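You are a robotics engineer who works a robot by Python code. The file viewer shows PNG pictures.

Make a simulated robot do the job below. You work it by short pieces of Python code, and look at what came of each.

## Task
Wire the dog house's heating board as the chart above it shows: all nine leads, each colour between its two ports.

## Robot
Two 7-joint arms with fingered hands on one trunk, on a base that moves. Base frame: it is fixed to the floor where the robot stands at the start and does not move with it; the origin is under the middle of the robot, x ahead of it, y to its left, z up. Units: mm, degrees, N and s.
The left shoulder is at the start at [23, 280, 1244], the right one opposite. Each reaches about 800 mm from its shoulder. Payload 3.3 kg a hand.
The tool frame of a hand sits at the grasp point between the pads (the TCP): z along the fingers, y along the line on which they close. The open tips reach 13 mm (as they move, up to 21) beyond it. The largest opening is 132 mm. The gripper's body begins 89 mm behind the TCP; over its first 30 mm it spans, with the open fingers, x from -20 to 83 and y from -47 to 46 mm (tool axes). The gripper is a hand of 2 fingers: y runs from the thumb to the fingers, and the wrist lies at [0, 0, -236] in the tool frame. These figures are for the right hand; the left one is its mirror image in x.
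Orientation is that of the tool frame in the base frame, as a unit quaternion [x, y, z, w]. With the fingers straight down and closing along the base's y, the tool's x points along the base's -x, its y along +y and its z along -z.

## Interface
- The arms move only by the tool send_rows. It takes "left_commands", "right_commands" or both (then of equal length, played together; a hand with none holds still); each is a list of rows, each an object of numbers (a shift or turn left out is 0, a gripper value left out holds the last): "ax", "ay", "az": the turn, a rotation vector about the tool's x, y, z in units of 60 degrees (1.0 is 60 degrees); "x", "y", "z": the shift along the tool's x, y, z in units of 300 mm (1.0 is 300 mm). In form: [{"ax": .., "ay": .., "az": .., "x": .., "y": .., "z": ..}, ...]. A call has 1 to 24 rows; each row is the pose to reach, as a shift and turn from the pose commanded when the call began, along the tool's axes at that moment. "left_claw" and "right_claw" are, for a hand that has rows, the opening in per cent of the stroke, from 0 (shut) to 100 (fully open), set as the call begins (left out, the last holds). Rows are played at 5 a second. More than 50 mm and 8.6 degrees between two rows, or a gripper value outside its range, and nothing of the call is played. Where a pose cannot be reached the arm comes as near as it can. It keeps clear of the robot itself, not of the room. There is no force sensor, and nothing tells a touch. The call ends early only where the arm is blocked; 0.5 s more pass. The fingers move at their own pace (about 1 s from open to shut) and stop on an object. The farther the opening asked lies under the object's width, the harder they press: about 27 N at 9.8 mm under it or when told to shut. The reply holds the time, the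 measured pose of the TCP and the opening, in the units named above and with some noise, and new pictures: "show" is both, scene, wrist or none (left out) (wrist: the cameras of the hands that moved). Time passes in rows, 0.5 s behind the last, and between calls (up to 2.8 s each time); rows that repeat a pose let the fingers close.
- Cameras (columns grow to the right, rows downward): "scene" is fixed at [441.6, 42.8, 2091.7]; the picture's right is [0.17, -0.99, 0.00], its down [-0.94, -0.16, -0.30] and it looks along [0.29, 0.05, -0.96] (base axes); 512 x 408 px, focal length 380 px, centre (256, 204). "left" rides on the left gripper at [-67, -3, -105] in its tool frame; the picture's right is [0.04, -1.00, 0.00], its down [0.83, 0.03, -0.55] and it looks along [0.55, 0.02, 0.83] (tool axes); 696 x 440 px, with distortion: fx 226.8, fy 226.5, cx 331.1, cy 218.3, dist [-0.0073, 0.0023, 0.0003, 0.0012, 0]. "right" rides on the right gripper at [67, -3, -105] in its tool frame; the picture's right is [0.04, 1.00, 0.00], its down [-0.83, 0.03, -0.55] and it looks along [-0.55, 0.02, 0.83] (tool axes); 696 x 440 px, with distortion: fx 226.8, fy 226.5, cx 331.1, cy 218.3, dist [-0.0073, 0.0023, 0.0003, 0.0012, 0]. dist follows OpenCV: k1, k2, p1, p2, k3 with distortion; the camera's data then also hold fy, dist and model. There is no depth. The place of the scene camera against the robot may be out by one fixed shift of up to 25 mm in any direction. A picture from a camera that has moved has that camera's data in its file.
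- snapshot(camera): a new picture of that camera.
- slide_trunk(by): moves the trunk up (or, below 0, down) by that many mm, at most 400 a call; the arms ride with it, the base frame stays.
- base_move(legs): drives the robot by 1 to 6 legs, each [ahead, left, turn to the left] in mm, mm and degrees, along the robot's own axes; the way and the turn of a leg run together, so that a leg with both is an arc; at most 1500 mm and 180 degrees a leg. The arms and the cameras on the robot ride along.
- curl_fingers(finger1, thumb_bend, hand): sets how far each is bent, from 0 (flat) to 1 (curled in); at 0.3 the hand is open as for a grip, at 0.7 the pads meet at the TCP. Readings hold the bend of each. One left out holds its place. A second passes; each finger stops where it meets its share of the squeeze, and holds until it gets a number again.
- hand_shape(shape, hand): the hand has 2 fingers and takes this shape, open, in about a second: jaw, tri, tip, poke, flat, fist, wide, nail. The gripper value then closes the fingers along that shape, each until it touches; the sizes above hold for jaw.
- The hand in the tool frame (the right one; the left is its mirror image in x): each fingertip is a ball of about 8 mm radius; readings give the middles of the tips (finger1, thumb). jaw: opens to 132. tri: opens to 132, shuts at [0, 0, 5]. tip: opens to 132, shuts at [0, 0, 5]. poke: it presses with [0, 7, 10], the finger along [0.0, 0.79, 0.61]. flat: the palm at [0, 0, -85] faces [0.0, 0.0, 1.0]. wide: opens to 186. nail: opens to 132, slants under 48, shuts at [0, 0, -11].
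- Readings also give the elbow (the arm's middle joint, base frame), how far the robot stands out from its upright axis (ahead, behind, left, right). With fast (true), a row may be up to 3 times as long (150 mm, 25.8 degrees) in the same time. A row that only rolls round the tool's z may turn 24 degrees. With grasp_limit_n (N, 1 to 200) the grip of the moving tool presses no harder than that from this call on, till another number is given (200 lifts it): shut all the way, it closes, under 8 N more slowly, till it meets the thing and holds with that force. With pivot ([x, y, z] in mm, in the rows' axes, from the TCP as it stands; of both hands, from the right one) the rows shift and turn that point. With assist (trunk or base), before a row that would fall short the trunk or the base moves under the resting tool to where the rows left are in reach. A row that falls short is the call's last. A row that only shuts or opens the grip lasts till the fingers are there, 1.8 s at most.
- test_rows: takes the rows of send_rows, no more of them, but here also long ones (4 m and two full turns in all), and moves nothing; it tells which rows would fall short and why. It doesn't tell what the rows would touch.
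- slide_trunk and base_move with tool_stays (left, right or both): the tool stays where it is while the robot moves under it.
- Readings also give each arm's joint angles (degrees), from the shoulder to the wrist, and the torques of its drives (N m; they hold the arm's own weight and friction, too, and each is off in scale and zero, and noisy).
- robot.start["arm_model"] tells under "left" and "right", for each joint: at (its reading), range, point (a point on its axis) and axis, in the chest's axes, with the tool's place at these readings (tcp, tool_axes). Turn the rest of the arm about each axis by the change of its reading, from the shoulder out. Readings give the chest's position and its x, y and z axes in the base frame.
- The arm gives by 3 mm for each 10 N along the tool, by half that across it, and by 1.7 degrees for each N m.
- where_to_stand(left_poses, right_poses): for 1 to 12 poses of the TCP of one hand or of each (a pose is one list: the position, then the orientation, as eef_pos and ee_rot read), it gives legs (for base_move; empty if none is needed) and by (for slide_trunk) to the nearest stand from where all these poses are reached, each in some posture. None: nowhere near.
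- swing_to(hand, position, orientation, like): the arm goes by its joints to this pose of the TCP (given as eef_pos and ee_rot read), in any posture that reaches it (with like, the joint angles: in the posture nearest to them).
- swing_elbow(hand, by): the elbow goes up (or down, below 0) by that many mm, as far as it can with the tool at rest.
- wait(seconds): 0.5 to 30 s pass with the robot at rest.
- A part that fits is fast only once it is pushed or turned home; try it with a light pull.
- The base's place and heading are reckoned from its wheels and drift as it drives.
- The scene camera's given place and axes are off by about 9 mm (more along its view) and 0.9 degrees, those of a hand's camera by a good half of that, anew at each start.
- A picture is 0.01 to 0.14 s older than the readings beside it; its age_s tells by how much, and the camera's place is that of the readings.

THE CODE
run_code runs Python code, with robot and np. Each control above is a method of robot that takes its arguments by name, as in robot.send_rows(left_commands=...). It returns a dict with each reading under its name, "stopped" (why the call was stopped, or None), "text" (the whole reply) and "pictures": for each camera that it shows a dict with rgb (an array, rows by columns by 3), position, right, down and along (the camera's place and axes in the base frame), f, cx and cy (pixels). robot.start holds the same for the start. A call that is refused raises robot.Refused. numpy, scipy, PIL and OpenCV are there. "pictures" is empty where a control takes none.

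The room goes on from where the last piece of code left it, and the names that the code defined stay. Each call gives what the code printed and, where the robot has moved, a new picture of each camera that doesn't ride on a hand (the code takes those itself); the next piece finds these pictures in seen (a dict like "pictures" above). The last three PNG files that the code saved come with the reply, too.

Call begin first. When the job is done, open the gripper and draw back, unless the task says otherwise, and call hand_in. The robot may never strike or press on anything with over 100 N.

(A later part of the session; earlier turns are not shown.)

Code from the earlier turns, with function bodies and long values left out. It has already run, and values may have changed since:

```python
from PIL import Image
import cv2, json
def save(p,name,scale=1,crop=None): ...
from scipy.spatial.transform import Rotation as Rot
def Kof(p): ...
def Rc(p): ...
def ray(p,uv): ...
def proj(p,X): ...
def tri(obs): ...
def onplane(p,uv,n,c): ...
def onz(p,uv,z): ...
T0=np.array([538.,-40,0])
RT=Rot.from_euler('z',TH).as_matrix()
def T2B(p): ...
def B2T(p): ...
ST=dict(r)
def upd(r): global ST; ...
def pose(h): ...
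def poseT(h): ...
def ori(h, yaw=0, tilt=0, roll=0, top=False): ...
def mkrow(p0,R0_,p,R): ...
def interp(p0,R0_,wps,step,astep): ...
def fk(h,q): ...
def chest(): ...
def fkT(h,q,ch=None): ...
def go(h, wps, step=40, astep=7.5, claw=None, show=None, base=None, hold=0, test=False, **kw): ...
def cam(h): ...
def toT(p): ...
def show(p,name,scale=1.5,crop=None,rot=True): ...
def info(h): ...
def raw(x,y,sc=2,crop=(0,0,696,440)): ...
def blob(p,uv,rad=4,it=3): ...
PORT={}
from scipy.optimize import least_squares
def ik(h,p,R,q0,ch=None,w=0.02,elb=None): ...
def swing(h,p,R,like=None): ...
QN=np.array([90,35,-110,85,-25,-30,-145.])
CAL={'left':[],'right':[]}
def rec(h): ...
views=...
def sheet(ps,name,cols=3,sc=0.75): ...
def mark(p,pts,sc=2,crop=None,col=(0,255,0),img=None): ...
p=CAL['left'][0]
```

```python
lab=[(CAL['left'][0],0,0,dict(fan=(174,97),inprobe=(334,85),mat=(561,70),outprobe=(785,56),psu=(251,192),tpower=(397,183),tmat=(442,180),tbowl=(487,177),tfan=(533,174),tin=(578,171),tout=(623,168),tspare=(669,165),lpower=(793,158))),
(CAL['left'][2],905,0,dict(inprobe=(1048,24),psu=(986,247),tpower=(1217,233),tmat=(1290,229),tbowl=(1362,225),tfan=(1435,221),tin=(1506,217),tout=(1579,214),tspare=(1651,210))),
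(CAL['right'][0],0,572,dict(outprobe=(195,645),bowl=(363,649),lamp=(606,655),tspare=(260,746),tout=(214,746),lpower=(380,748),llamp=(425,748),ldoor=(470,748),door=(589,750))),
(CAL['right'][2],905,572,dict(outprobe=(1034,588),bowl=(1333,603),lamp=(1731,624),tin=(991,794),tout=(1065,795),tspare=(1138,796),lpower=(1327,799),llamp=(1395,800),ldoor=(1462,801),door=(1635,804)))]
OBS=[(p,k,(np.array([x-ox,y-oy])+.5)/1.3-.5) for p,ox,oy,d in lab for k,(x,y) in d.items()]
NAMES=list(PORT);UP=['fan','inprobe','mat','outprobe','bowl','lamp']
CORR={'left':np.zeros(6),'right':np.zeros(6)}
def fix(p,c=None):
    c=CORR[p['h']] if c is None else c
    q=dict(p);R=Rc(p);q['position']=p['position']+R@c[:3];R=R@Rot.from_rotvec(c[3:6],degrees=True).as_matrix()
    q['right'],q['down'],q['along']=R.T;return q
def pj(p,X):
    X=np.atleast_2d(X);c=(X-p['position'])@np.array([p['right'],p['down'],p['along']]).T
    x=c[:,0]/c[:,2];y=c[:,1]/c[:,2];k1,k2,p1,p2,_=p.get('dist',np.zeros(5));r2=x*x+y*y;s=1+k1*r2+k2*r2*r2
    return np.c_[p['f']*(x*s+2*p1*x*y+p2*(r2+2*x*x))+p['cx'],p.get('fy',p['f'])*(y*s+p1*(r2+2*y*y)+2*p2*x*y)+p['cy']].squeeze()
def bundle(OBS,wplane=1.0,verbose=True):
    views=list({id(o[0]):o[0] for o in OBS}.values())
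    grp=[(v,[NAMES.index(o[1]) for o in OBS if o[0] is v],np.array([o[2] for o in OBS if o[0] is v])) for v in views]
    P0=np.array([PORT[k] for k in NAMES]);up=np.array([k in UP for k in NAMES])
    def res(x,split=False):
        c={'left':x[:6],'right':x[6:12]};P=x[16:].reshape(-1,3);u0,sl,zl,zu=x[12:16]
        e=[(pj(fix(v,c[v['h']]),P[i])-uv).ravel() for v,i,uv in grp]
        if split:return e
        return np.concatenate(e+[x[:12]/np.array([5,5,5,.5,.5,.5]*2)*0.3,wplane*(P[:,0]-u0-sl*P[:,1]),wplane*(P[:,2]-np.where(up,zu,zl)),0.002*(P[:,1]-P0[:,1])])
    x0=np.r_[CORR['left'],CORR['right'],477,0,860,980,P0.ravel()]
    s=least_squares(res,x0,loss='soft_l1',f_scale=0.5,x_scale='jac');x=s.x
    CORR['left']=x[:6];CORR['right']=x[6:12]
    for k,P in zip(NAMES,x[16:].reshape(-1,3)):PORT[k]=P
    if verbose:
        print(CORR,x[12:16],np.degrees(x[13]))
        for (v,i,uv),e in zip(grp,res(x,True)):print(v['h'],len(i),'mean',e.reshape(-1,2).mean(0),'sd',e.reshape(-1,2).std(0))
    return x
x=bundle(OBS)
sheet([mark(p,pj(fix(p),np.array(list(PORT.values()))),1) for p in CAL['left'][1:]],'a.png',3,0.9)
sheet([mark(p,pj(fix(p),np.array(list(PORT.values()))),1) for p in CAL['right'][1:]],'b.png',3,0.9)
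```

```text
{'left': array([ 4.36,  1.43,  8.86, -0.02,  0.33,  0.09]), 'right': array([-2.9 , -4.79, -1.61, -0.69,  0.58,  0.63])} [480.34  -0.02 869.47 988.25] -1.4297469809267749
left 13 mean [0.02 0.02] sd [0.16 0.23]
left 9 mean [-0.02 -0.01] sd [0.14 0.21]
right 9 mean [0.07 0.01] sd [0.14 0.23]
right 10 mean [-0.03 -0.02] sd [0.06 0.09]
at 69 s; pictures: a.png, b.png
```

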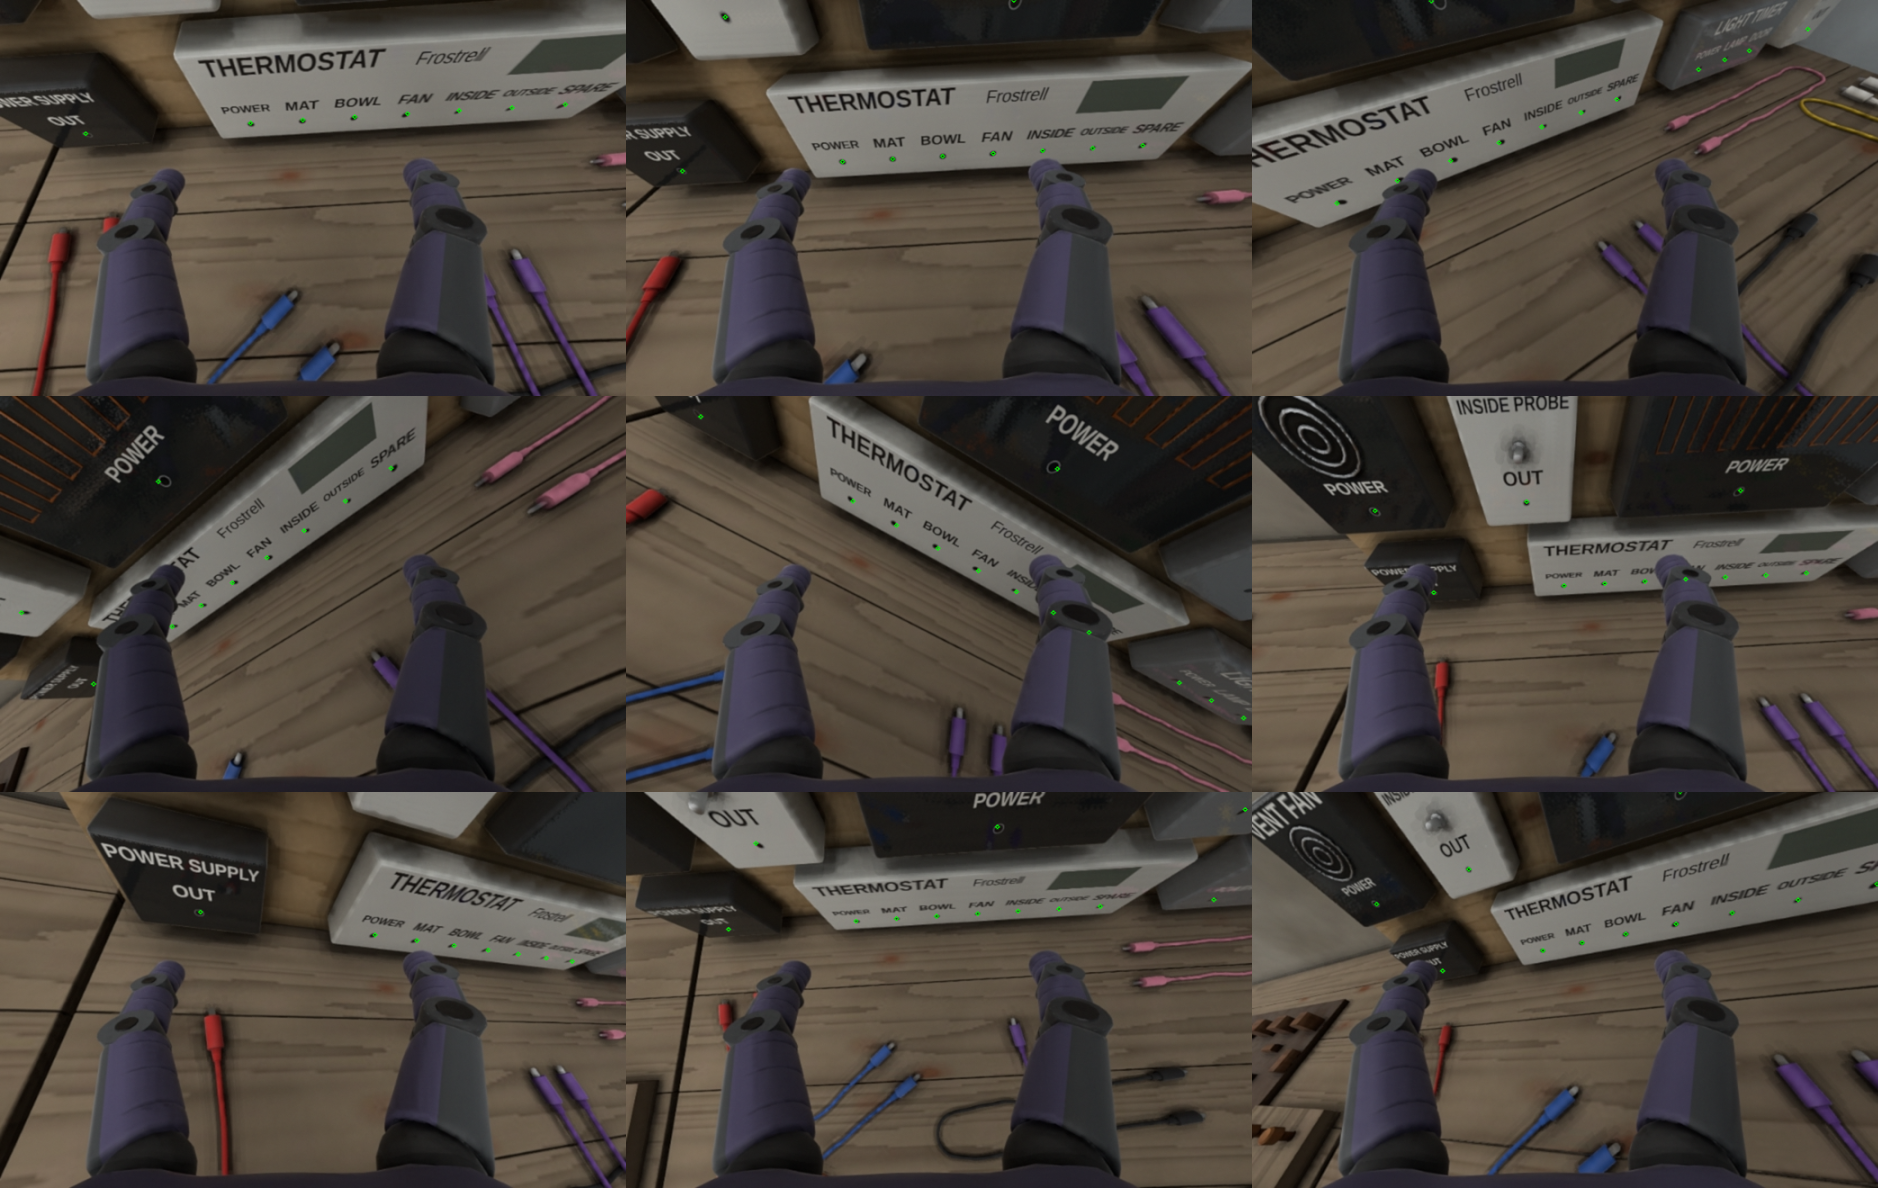

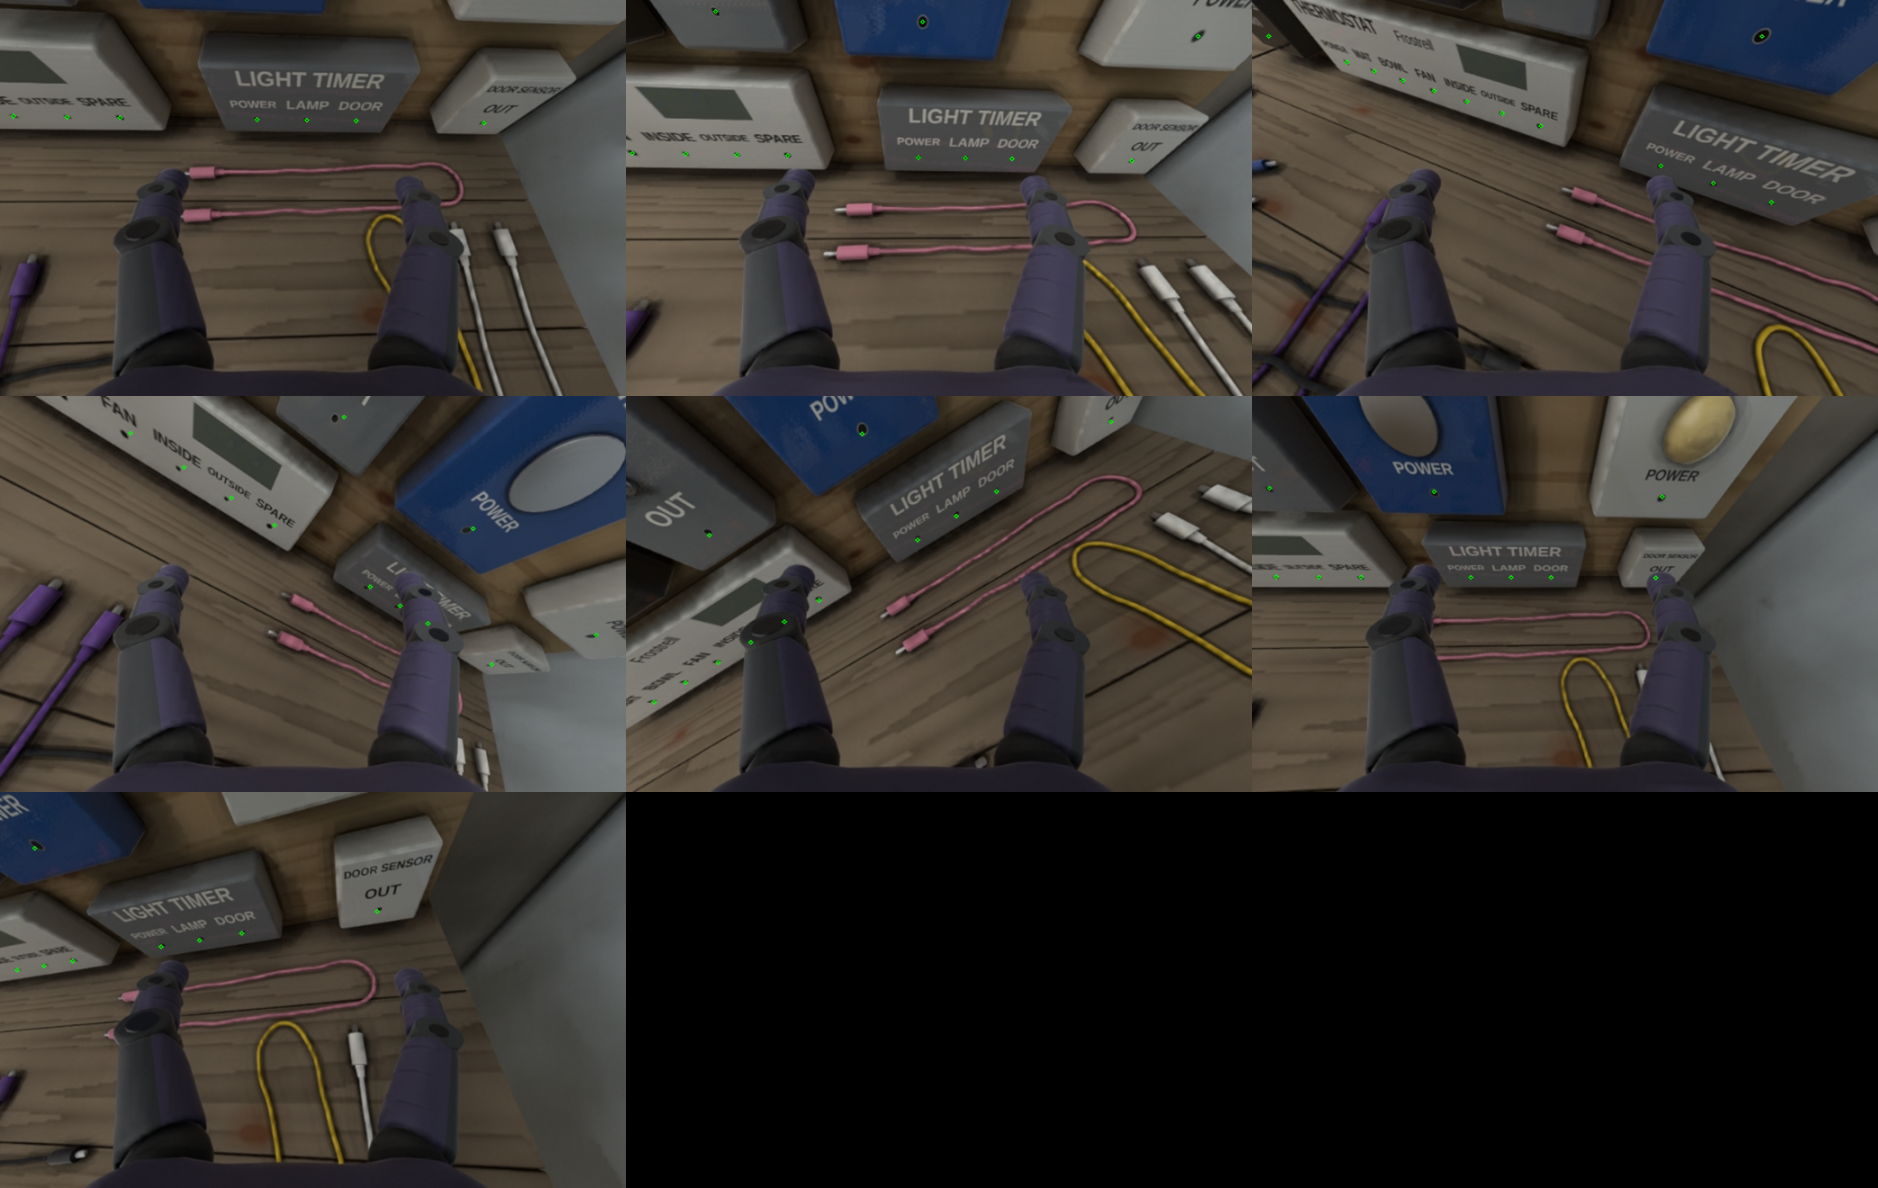

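```python
from scipy import ndimage as ndi
SMALL=['tin','tout','ldoor','door','inprobe','outprobe'];DARK=['fan','psu','mat']
def samp(p,X,order=3):
    uv=pj(p,X.reshape(-1,3));g=p['rgb'].astype(np.float32)
    return np.stack([ndi.map_coordinates(g[...,c],[uv[:,1],uv[:,0]],order=order,mode='constant',cval=0).reshape(X.shape[:-1]) for c in range(3)],-1)
def rect(p,C,e1,e2,hw,hh,res,order=3):
    a=np.arange(-round(hw/res),round(hw/res)+1)*res;b=np.arange(-round(hh/res),round(hh/res)+1)*res
    X=np.array(C)+a[None,:,None]*np.array(e1)+b[:,None,None]*np.array(e2)
    return samp(p,X,order)
def findport(p,k,search=4.0,C=None):
    # p corrected; returns uv, score
    C=PORT[k] if C is None else C
    c=(C-p['position'])@p['along'];uv=pj(p,C)
    if c<30 or not(8<uv[0]<688 and 6<uv[1]<430):return None
    res=0.2;T=6.0
    im=rect(p,C,[0,-1,0],[0,0,-1],T+search,T+search,res).mean(2).astype(np.float32)
    n=round(T/res);yy,xx=np.mgrid[-n:n+1,-n:n+1]*res;d=np.hypot(xx,yy)
    r=1.9 if k in SMALL else 2.9
    t=(-1.0*(d<r)+1.5*((d>r)&(d<r+.6))) if k in DARK else (-1.0*(d<r)+ (0.5*((d>r)&(d<r+.6)) if k=='bowl' else 0))
    dv=(C-p['position']);dist=np.linalg.norm(dv);px=c/p['f']*1.0
    cz=max(0.3,np.hypot(dv[0],dv[1])/dist);cv=max(0.3,np.hypot(dv[0],dv[2])/dist)
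    t=ndi.gaussian_filter(t,(0.9*px/cz/res,0.9*px/cv/res)).astype(np.float32)
    m=cv2.matchTemplate(im,t,cv2.TM_CCOEFF_NORMED);j,i=np.unravel_index(m.argmax(),m.shape)
    if min(i,j)==0 or max(i,j)==m.shape[0]-1:return None
    di=.5*(m[j,i-1]-m[j,i+1])/(m[j,i-1]-2*m[j,i]+m[j,i+1]);dj=.5*(m[j-1,i]-m[j+1,i])/(m[j-1,i]-2*m[j,i]+m[j+1,i])
    s=(m.shape[0]-1)/2
    X=C+np.array([0,-(i+di-s)*res,-(j+dj-s)*res])
    return pj(p,X),float(m.max()),X
def detect(views,search,thr=0.8):
    O=[]
    for p in views:
        q=fix(p)
        for k in NAMES:
            if np.linalg.norm(PORT[k]-q['position'])>400:continue
            f=findport(q,k,search)
            if f and f[1]>(thr if k not in DARK else thr-.15):O.append((p,k,f[0]))
    return O
for srch in (5,3):
    OBS=detect(CAL['left']+CAL['right'],srch);print(len(OBS));x=bundle(OBS,0.5,srch==3)
for k in NAMES:print(k,PORT[k],sum(o[1]==k for o in OBS))
```

```text
120
123
{'left': array([ 2.37,  5.62,  6.18, -0.26,  0.43, -0.17]), 'right': array([ 3.22, -0.73, -0.83, -0.52,  0.33,  0.47])} [478.8   -0.03 865.73 985.66] -1.7768303817599567
left 5 mean [0.14 0.44] sd [0.13 0.23]
left 7 mean [ 0.36 -0.49] sd [0.3  0.14]
left 8 mean [-0.21 -0.04] sd [0.26 0.2 ]
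left 6 mean [-0.31  0.63] sd [0.29 0.13]
left 9 mean [ 0.36 -0.61] sd [0.34 0.27]
left 6 mean [0.75 0.69] sd [0.4  0.12]
left 6 mean [-0.24 -0.38] sd [0.12 0.23]
left 4 mean [-0.14  0.16] sd [0.22 0.04]
left 8 mean [-0.47 -0.14] sd [0.27 0.25]
left 7 mean [0.09 0.36] sd [0.27 0.11]
right 6 mean [0.45 0.14] sd [0.29 0.24]
right 7 mean [ 0.35 -0.2 ] sd [0.25 0.23]
right 10 mean [-1.31  0.12] sd [0.91 0.37]
right 7 mean [-1.28  0.47] sd [0.19 0.22]
right 9 mean [ 1.05 -0.18] sd [0.76 0.24]
right 8 mean [0.29 0.  ] sd [0.34 0.38]
right 5 mean [ 0.42 -1.79] sd [0.17 0.49]
right 5 mean [-0.28  0.37] sd [0.22 0.16]
fan [464.26 468.64 985.66] 0
inprobe [467.26 339.95 986.5 ] 6
mat [474.69 156.12 986.12] 2
outprobe [480.25 -25.06 984.72] 5
bowl [ 483.65 -166.09  985.7 ] 7
lamp [ 489.26 -374.88  985.22] 4
psu [464.02 476.44 865.73] 0
tpower [468.93 305.32 866.24] 10
tmat [470.42 251.52 866.43] 9
tbowl [472.35 197.36 866.28] 10
tfan [474.77 142.93 865.73] 11
tin [476.89  88.46 865.4 ] 12
tout [478.29  34.26 865.65] 11
tspare [479.7  -19.5  865.62] 11
lpower [ 484.18 -165.65  865.53] 7
llamp [ 485.72 -220.77  865.56] 7
ldoor [ 486.86 -275.68  865.8 ] 7
door [ 492.16 -426.66  864.76] 4
at 69 s; pictures: none, as the robot has not moved
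```

```python
FT={'left':[],'right':[]}
Z=dict(x=0,y=0,z=0,ax=0,ay=0,az=0)
def claw(h,c,n=1,**kw): return upd(robot.send_rows(**{h+'_commands':[Z]*n,h+'_claw':c},**kw))
def tipsT(h):
    p,R=poseT(h);return p+np.array(ST[h+'_fingertips'])@R.T
ims=[]
for h in FT:
    for c in (60,25,10,0):
        claw(h,c,5);p=rec(h);p['tips']=tipsT(h);p['ft']=ST[h+'_fingertips'];FT[h].append(p);print(h,c,ST[h+'_width'],ST[h+'_fingertips'])
        q=fix(p);ims.append(mark(p,pj(q,p['tips']),2.5,(230,130,430,330) if c<50 else (200,130,400,330)))
sheet(ims,'a.png',4,1)
show(FT['left'][2],'b.png',2,rot=False)
```

```text
left 60 78.7 [[0.2, 48.1, 4.9], [-0.1, -48.8, 4.2]]
left 25 31.9 [[0.1, 25.0, 5.6], [0.1, -24.7, 4.8]]
left 10 12.8 [[-0.1, 14.5, 5.5], [-0.1, -14.7, 5.2]]
left 0 0.1 [[-0.2, 4.8, 4.5], [0.4, -4.2, 4.4]]
right 60 78.6 [[-0.3, 47.1, 4.7], [0.3, -47.7, 4.0]]
right 25 32.3 [[0.4, 24.3, 4.7], [0.1, -24.9, 5.3]]
right 10 13.6 [[-0.5, 13.8, 4.7], [0.0, -14.8, 3.7]]
right 0 0.0 [[-0.7, 4.5, 5.2], [0.1, -4.4, 3.4]]
at 85 s; pictures: scene, a.png, b.png
```

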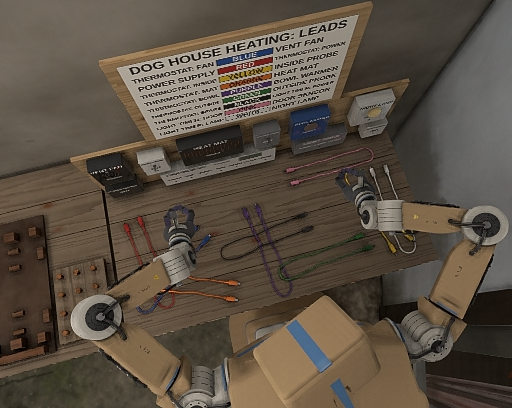

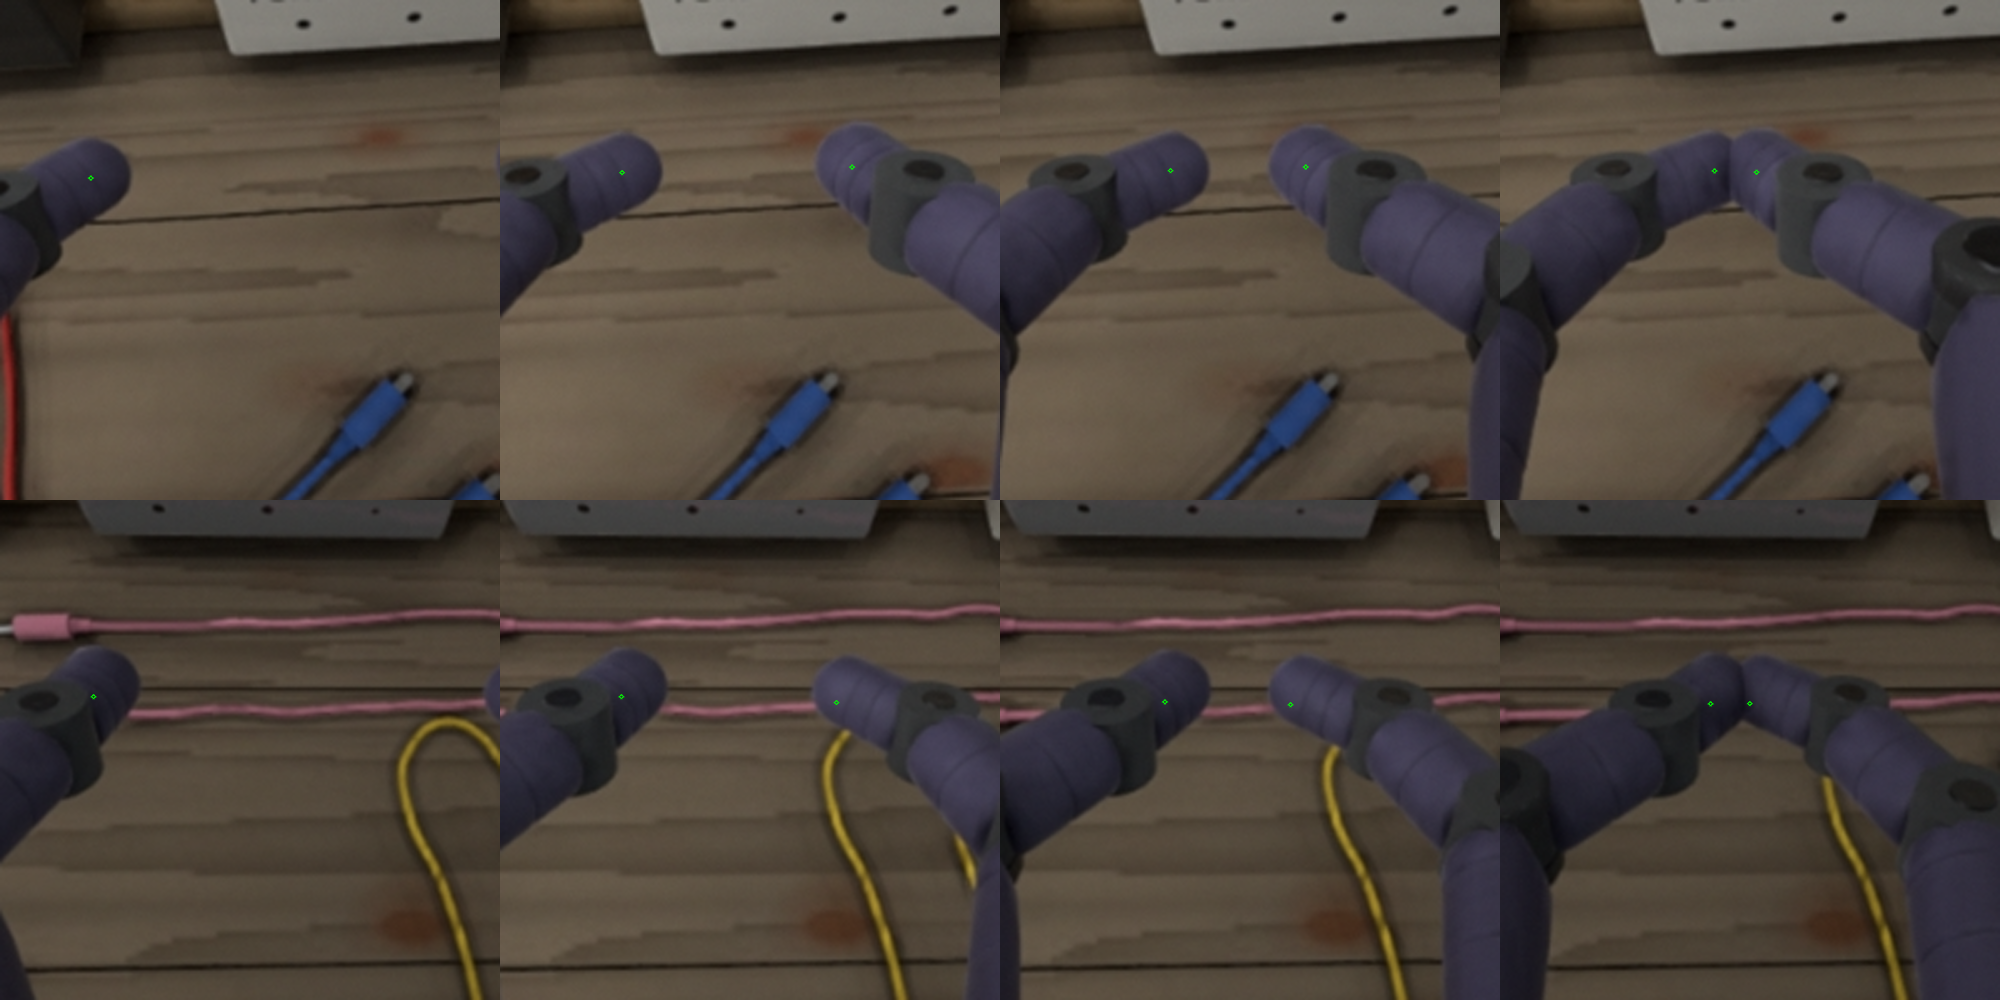

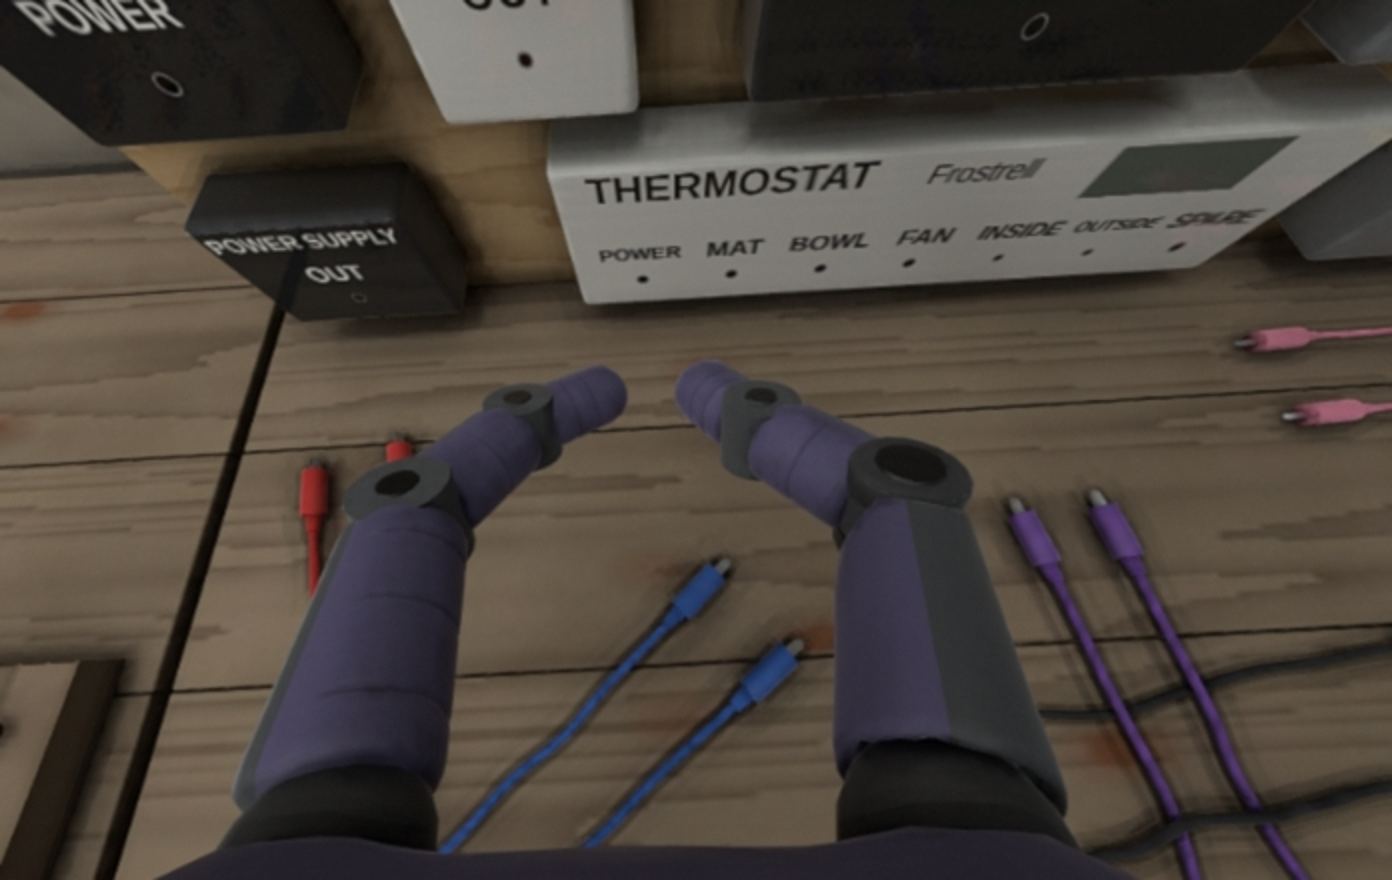

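```python
def reframe(dyaw,shift=(0,0,0)):
    global RT,T0
    Q=Rot.from_euler('z',dyaw,degrees=True).as_matrix();sh=np.array(shift,float)
    T0=T0+RT@sh;RT=RT@Q
    for p in CAL['left']+CAL['right']+FT['left']+FT['right']:
        p['position']=Q.T@(p['position']-sh)
        for k in('right','down','along'):p[k]=Q.T@p[k]
        p['tool']=(Q.T@(p['tool'][0]-sh),Q.T@p['tool'][1])
        if 'tips' in p:p['tips']=(p['tips']-sh)@Q
    for k in PORT:PORT[k]=Q.T@(PORT[k]-sh)
reframe(1.75)
# fingertip ball centres by eye (2.5x crops)
def c25(x,y,x0): return np.array([(x+.5)/2.5-.5+x0,(y+.5)/2.5-.5+130])
FOBS=[(FT['left'][1],0,c25(624-500,172,230)),(FT['left'][1],1,c25(858-500,165,230)),(FT['left'][2],0,c25(1171-1000,170,230)),(FT['left'][2],1,c25(1310-1000,167,230)),
(FT['right'][1],1,c25(626-500,688-500,230)),(FT['right'][1],0,c25(849-500,693-500,230)),(FT['right'][2],1,c25(1170-1000,691-500,230)),(FT['right'][2],0,c25(1305-1000,693-500,230))]
def bundle2(OBS):
    views=list({id(o[0]):o[0] for o in OBS}.values())
    grp=[(v,[NAMES.index(o[1]) for o in OBS if o[0] is v],np.array([o[2] for o in OBS if o[0] is v])) for v in views]
    P0=np.array([PORT[k] for k in NAMES]);up=np.array([k in UP for k in NAMES]);nv=len(views);n=len(NAMES)
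    def res(x,split=False):
        c={'left':x[:6],'right':x[6:12]};u0,sl,zl,zu=x[12:16];P=np.c_[u0+sl*x[16:16+n],x[16:16+n],np.where(up,zu,zl)];D=x[16+n:].reshape(-1,6)
        e=[(pj(fix(v,c[v['h']]+d),P[i])-uv).ravel()/0.15 for (v,i,uv),d in zip(grp,D)]
        f=[(pj(fix(p,c[p['h']]),p['tips'][i])-uv)/1.5 for p,i,uv in FOBS]
        if split:return e,f,D,P
        return np.concatenate(e+f+[x[:12]/np.array([4,4,4,.5,.5,.5]*2),(D/np.array([.7,.7,.7,.15,.15,.15])).ravel(),0.01*(P[:,1]-P0[:,1])])
    x0=np.r_[CORR['left'],CORR['right'],479,0,865,985,P0[:,1],np.zeros(6*nv)]
    s=least_squares(res,x0,loss='soft_l1',f_scale=2,x_scale='jac');x=s.x
    CORR['left']=x[:6];CORR['right']=x[6:12];e,f,D,P=res(x,True)
    for k,Pk in zip(NAMES,P):PORT[k]=Pk
    print(CORR,x[12:16],np.degrees(x[13]));print('px',np.concatenate(e).std()*.15,np.array(f).T*1.5);print(D)
for p,k,(xx,yy) in [(CAL['left'][0],'fan',(174,97)),(CAL['left'][0],'psu',(251,192))]:OBS.append((p,k,(np.array([xx,yy])+.5)/1.3-.5))
bundle2(OBS)
OBS=detect(CAL['left']+CAL['right'],4,0.75);print(len(OBS));bundle2(OBS)
for k in NAMES:print(k,PORT[k],sum(o[1]==k for o in OBS))
```

```text
{'left': array([ 1.52,  5.97,  8.19, -0.21,  0.53,  0.07]), 'right': array([ 1.43,  0.84, -0.76, -0.55,  0.35,  0.48])} [477.82   0.   864.72 984.5 ] 0.18344402148698477
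px 0.1043088228694768 [[-0.69 -0.76  0.21 -0.41  0.97 -2.15  0.81 -2.97]
 [-0.49 -0.35 -0.59 -1.1   0.35  0.71  1.22  1.57]]
[[ 0.37  0.    0.31 -0.06 -0.08 -0.02]
 [ 0.09 -0.19 -0.26  0.05  0.03 -0.02]
 [ 0.14  0.37  0.19 -0.    0.01 -0.02]
 [-0.43  1.17 -0.67 -0.11 -0.01 -0.02]
 [ 0.1   0.17 -0.03  0.    0.15 -0.01]
 [ 0.39  0.69  0.18 -0.03  0.05 -0.01]
 [-0.11 -0.26 -0.34  0.02  0.01  0.07]
 [-0.09 -0.25 -0.03  0.03 -0.03  0.03]
 [-0.42 -0.32  0.09  0.   -0.07  0.  ]
 [ 0.73  0.11  0.85 -0.03  0.05  0.  ]
 [ 0.53  0.27 -0.04  0.03  0.03  0.07]
 [ 0.65 -0.15  0.08  0.02 -0.03 -0.02]
 [-0.48  0.43 -1.04  0.05 -0.06 -0.04]
 [-1.16 -0.28  0.42 -0.01 -0.06 -0.08]
 [ 0.65 -0.74 -0.62  0.09  0.05  0.02]
 [ 0.55  0.08  0.39 -0.05  0.16  0.05]
 [ 0.48 -1.61 -0.8   0.04  0.1  -0.  ]
 [-0.46  0.05  1.22 -0.08 -0.05  0.05]]
128
{'left': array([ 1.47,  5.96,  8.24, -0.2 ,  0.54,  0.07]), 'right': array([ 1.45,  0.82, -0.76, -0.56,  0.35,  0.48])} [477.83   0.   864.71 984.51] 0.1852615049554949
px 0.10017051900168482 [[-0.67 -0.7   0.24 -0.36  0.93 -2.18  0.78 -3.  ]
 [-0.47 -0.33 -0.57 -1.09  0.36  0.73  1.24  1.58]]
[[ 0.09  0.02  0.57 -0.04 -0.02 -0.04]
 [ 0.12 -0.19 -0.27  0.05  0.03 -0.01]
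 [ 0.19  0.37  0.14 -0.01 -0.   -0.02]
 [-0.41  1.18 -0.72 -0.11 -0.02 -0.02]
 [ 0.16  0.14 -0.09 -0.01  0.14 -0.01]
 [ 0.44  0.73  0.14 -0.03  0.04 -0.  ]
 [-0.08 -0.28 -0.36  0.02  0.    0.07]
 [-0.05 -0.26 -0.01  0.03 -0.03  0.03]
 [-0.5  -0.32  0.09  0.01 -0.07  0.01]
 [ 0.74  0.1   0.81 -0.03  0.05  0.01]
 [ 0.54  0.26 -0.04  0.03  0.03  0.06]
 [ 0.64 -0.15  0.09  0.02 -0.02 -0.02]
 [-0.47  0.41 -1.04  0.04 -0.05 -0.04]
 [-1.15 -0.29  0.41 -0.01 -0.06 -0.08]
 [ 0.68 -0.72 -0.62  0.09  0.04  0.02]
 [ 0.55  0.07  0.38 -0.05  0.16  0.05]
 [ 0.48 -1.59 -0.78  0.05  0.09 -0.  ]
 [-0.46  0.06  1.2  -0.08 -0.04  0.05]]
fan [479.31 457.74 984.51] 0
inprobe [478.88 325.66 984.51] 6
mat [478.29 140.93 984.51] 3
outprobe [477.7  -39.19 984.51] 5
bowl [ 477.25 -179.04  984.51] 7
lamp [ 476.57 -389.06  984.51] 4
psu [479.34 465.6  864.71] 0
tpower [478.77 290.85 864.71] 10
tmat [478.6  236.97 864.71] 9
tbowl [478.42 183.02 864.71] 11
tfan [478.25 129.05 864.71] 12
tin [478.07  75.09 864.71] 12
tout [477.9   21.13 864.71] 11
tspare [477.72 -32.81 864.71] 11
lpower [ 477.25 -178.82  864.71] 8
llamp [ 477.07 -233.77  864.71] 8
ldoor [ 476.9  -288.76  864.71] 7
door [ 476.41 -438.55  864.71] 4
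at 85 s; pictures: none, as the robot has not moved
```

```python
go('left',(np.array([190,380,940]),ori('left',0,35,top=True)),claw=100,hold=2);info('left');A1=rec('left')
print(go('right',(np.array([260,-150,960]),ori('right',0,40,top=True)),test=True)['text'])
go('right',(np.array([260,-150,960]),ori('right',0,40,top=True)),claw=100,hold=2);info('right');A2=rec('right')
show(A1,'a.png',2,rot=False);show(A2,'b.png',2,rot=False)
```

```text
left p [191.82 380.94 940.3 ] z [ 0.57 -0.01 -0.82] w 130.3 q [134.1, 67.1, -122.4, 142.9, -71.8, -19.4, -106.4] elb [ -54.19  567.3  1223.2 ]
every row is in reach
right fingertips at the last pose, as now bent (base frame): [[843.0, -73.0, 956.0], [839.0, -64.0, 956.0]]
right p [ 259.52 -150.76  958.  ] z [ 0.65 -0.   -0.76] w 132.1 q [123.8, 20.3, -114.1, 123.4, -70.3, -21.9, -80.5] elb [  58.43 -329.13 1282.4 ]
at 88 s; pictures: scene, a.png, b.png
```

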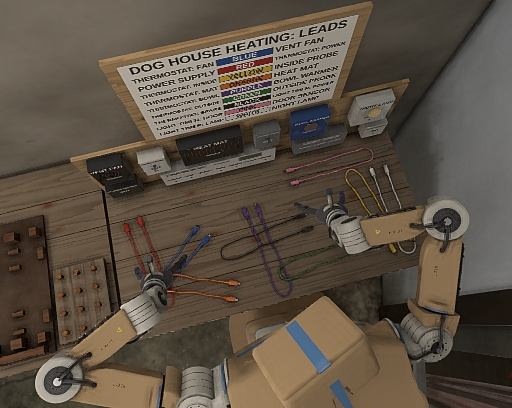

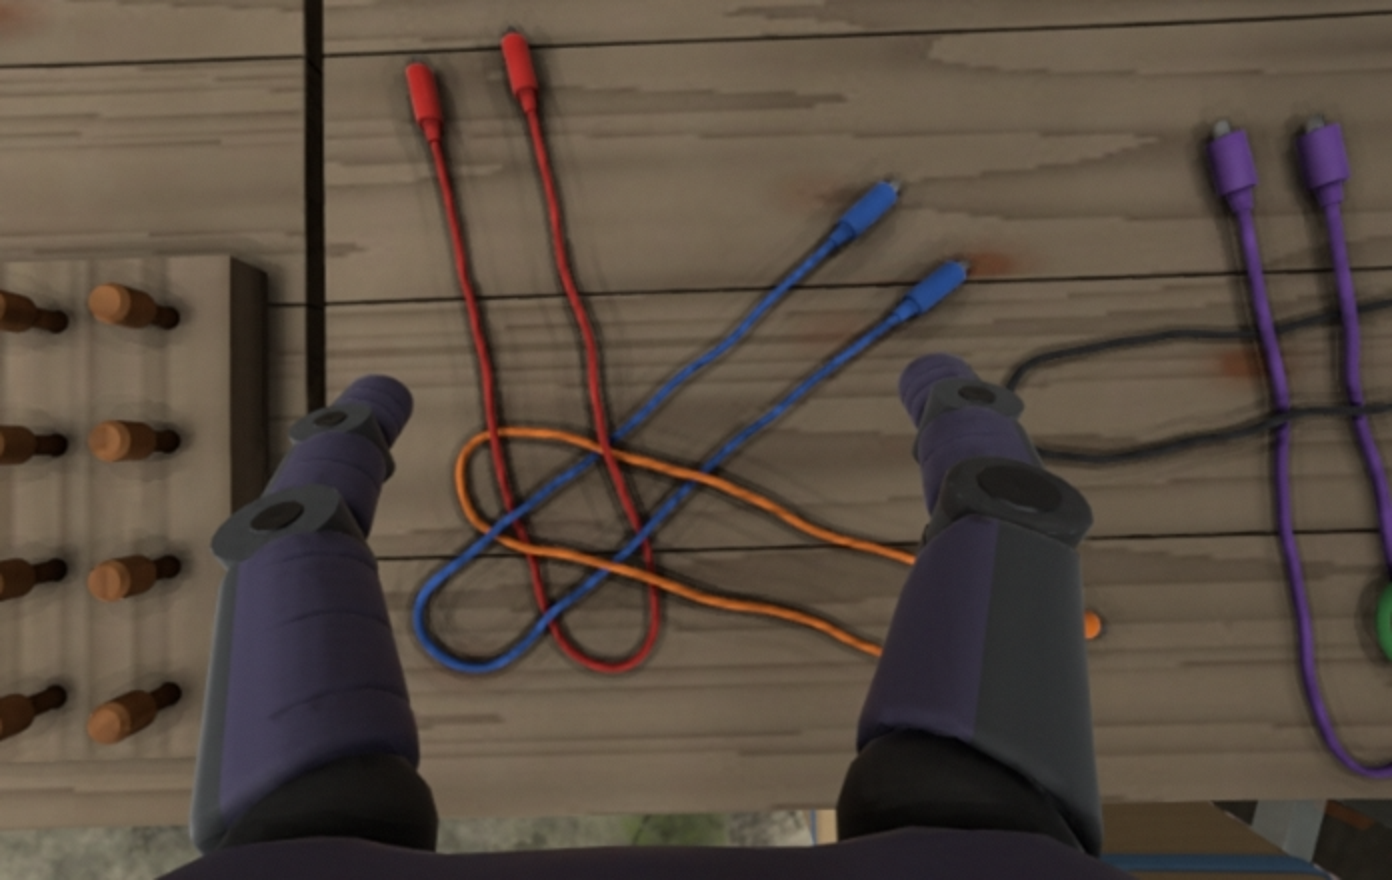

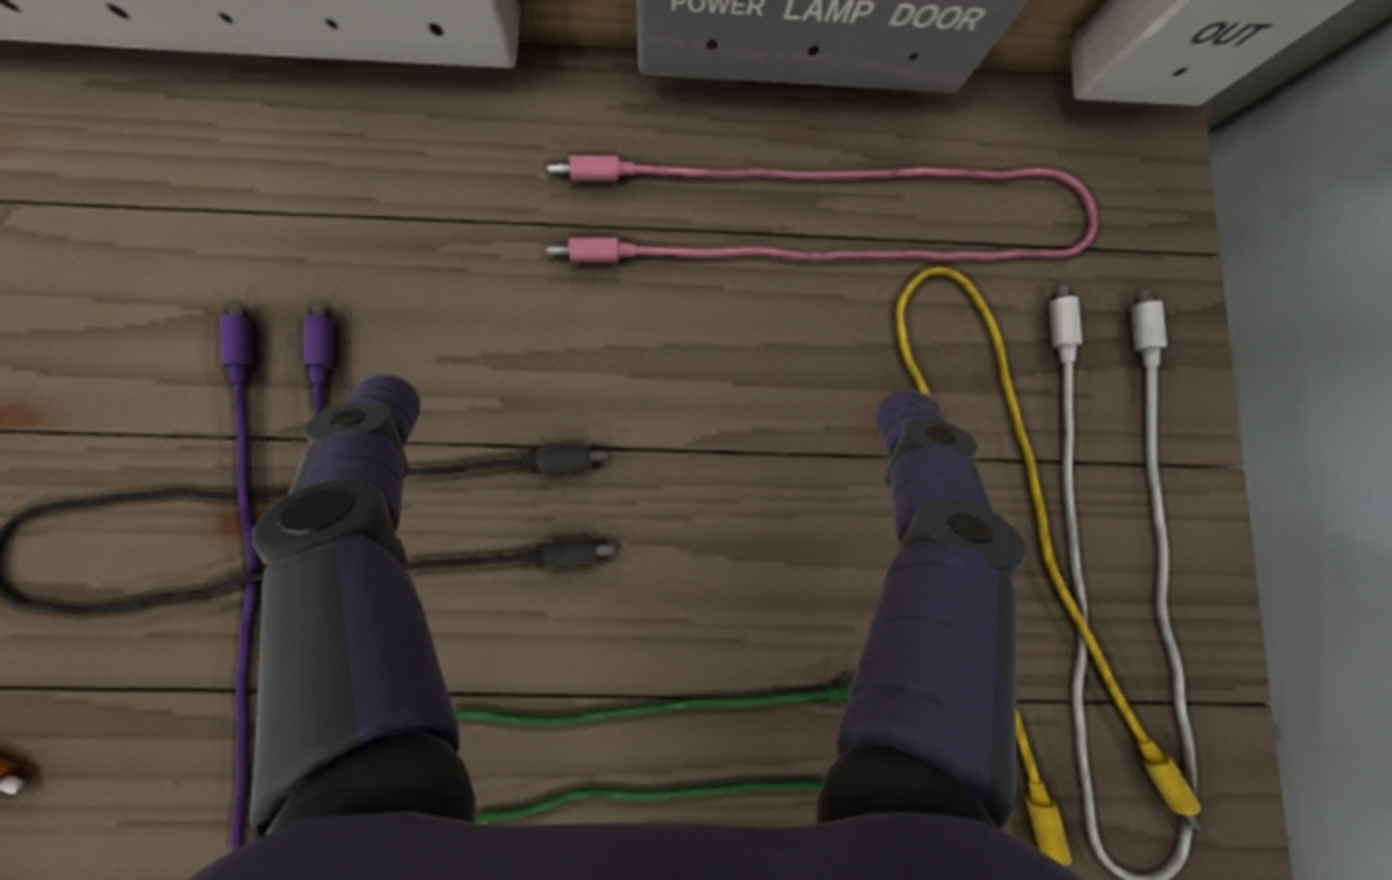

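```python
def top(p,C,hw,hh,res,order=1): return rect(fix(p),C,[0,-1,0],[-1,0,0],hw,hh,res,order)
def ncc(a,b):
    a=a.mean(2);b=b.mean(2);a=a-ndi.gaussian_filter(a,6);b=b-ndi.gaussian_filter(b,6);return float((a*b).sum()/np.sqrt((a*a).sum()*(b*b).sum()))
for a,b,C in[(CAL['left'][0],CAL['left'][1],(400,250)),(CAL['left'][0],CAL['left'][2],(400,250)),(CAL['left'][8],CAL['left'][2],(400,230)),(CAL['right'][0],CAL['right'][2],(330,-190)),(A2,CAL['right'][2],(330,-190))]:
    zs=np.arange(805,835,.5);sc=[ncc(top(a,[*C,z],30,35,.5),top(b,[*C,z],30,35,.5)) for z in zs];print(zs[np.argmax(sc)],max(sc))
for k,(a,b) in {'pinktip':((548,169),None)}.items(): pass
def grid(im,C,res,stepmm=10):
    im=np.clip(im,0,255).astype(np.uint8).copy();H,W=im.shape[:2]
    v0=C[1]+(W-1)/2*res;u0=C[0]+(H-1)/2*res
    for v in np.arange(np.ceil((v0-W*res)/stepmm)*stepmm,v0,stepmm):
        x=int(round((v0-v)/res));cv2.line(im,(x,0),(x,8),(255,255,0),1);cv2.putText(im,'%d'%v,(x-12,20),0,.35,(255,255,0),1)
    for u in np.arange(np.ceil((u0-H*res)/stepmm)*stepmm,u0,stepmm):
        y=int(round((u0-u)/res));cv2.line(im,(0,y),(8,y),(255,255,0),1);cv2.putText(im,'%d'%u,(10,y+4),0,.35,(255,255,0),1)
    return im
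C=[405,-110,826]
sheet([grid(top(p,C,50,50,.2,3)*1.3,C,.2) for p in (A2,CAL['right'][2],CAL['right'][3])],'a.png',3,1)
C=[300,80,826]
sheet([grid(top(p,C,50,50,.2,3)*1.3,C,.2) for p in (A2,CAL['left'][8],CAL['left'][5])],'b.png',3,1)
```

```text
824.5 0.9208205342292786
818.5 0.9077587127685547
822.0 0.9505389928817749
815.0 0.874790370464325
822.5 0.9183889031410217
at 88 s; pictures: a.png, b.png
```

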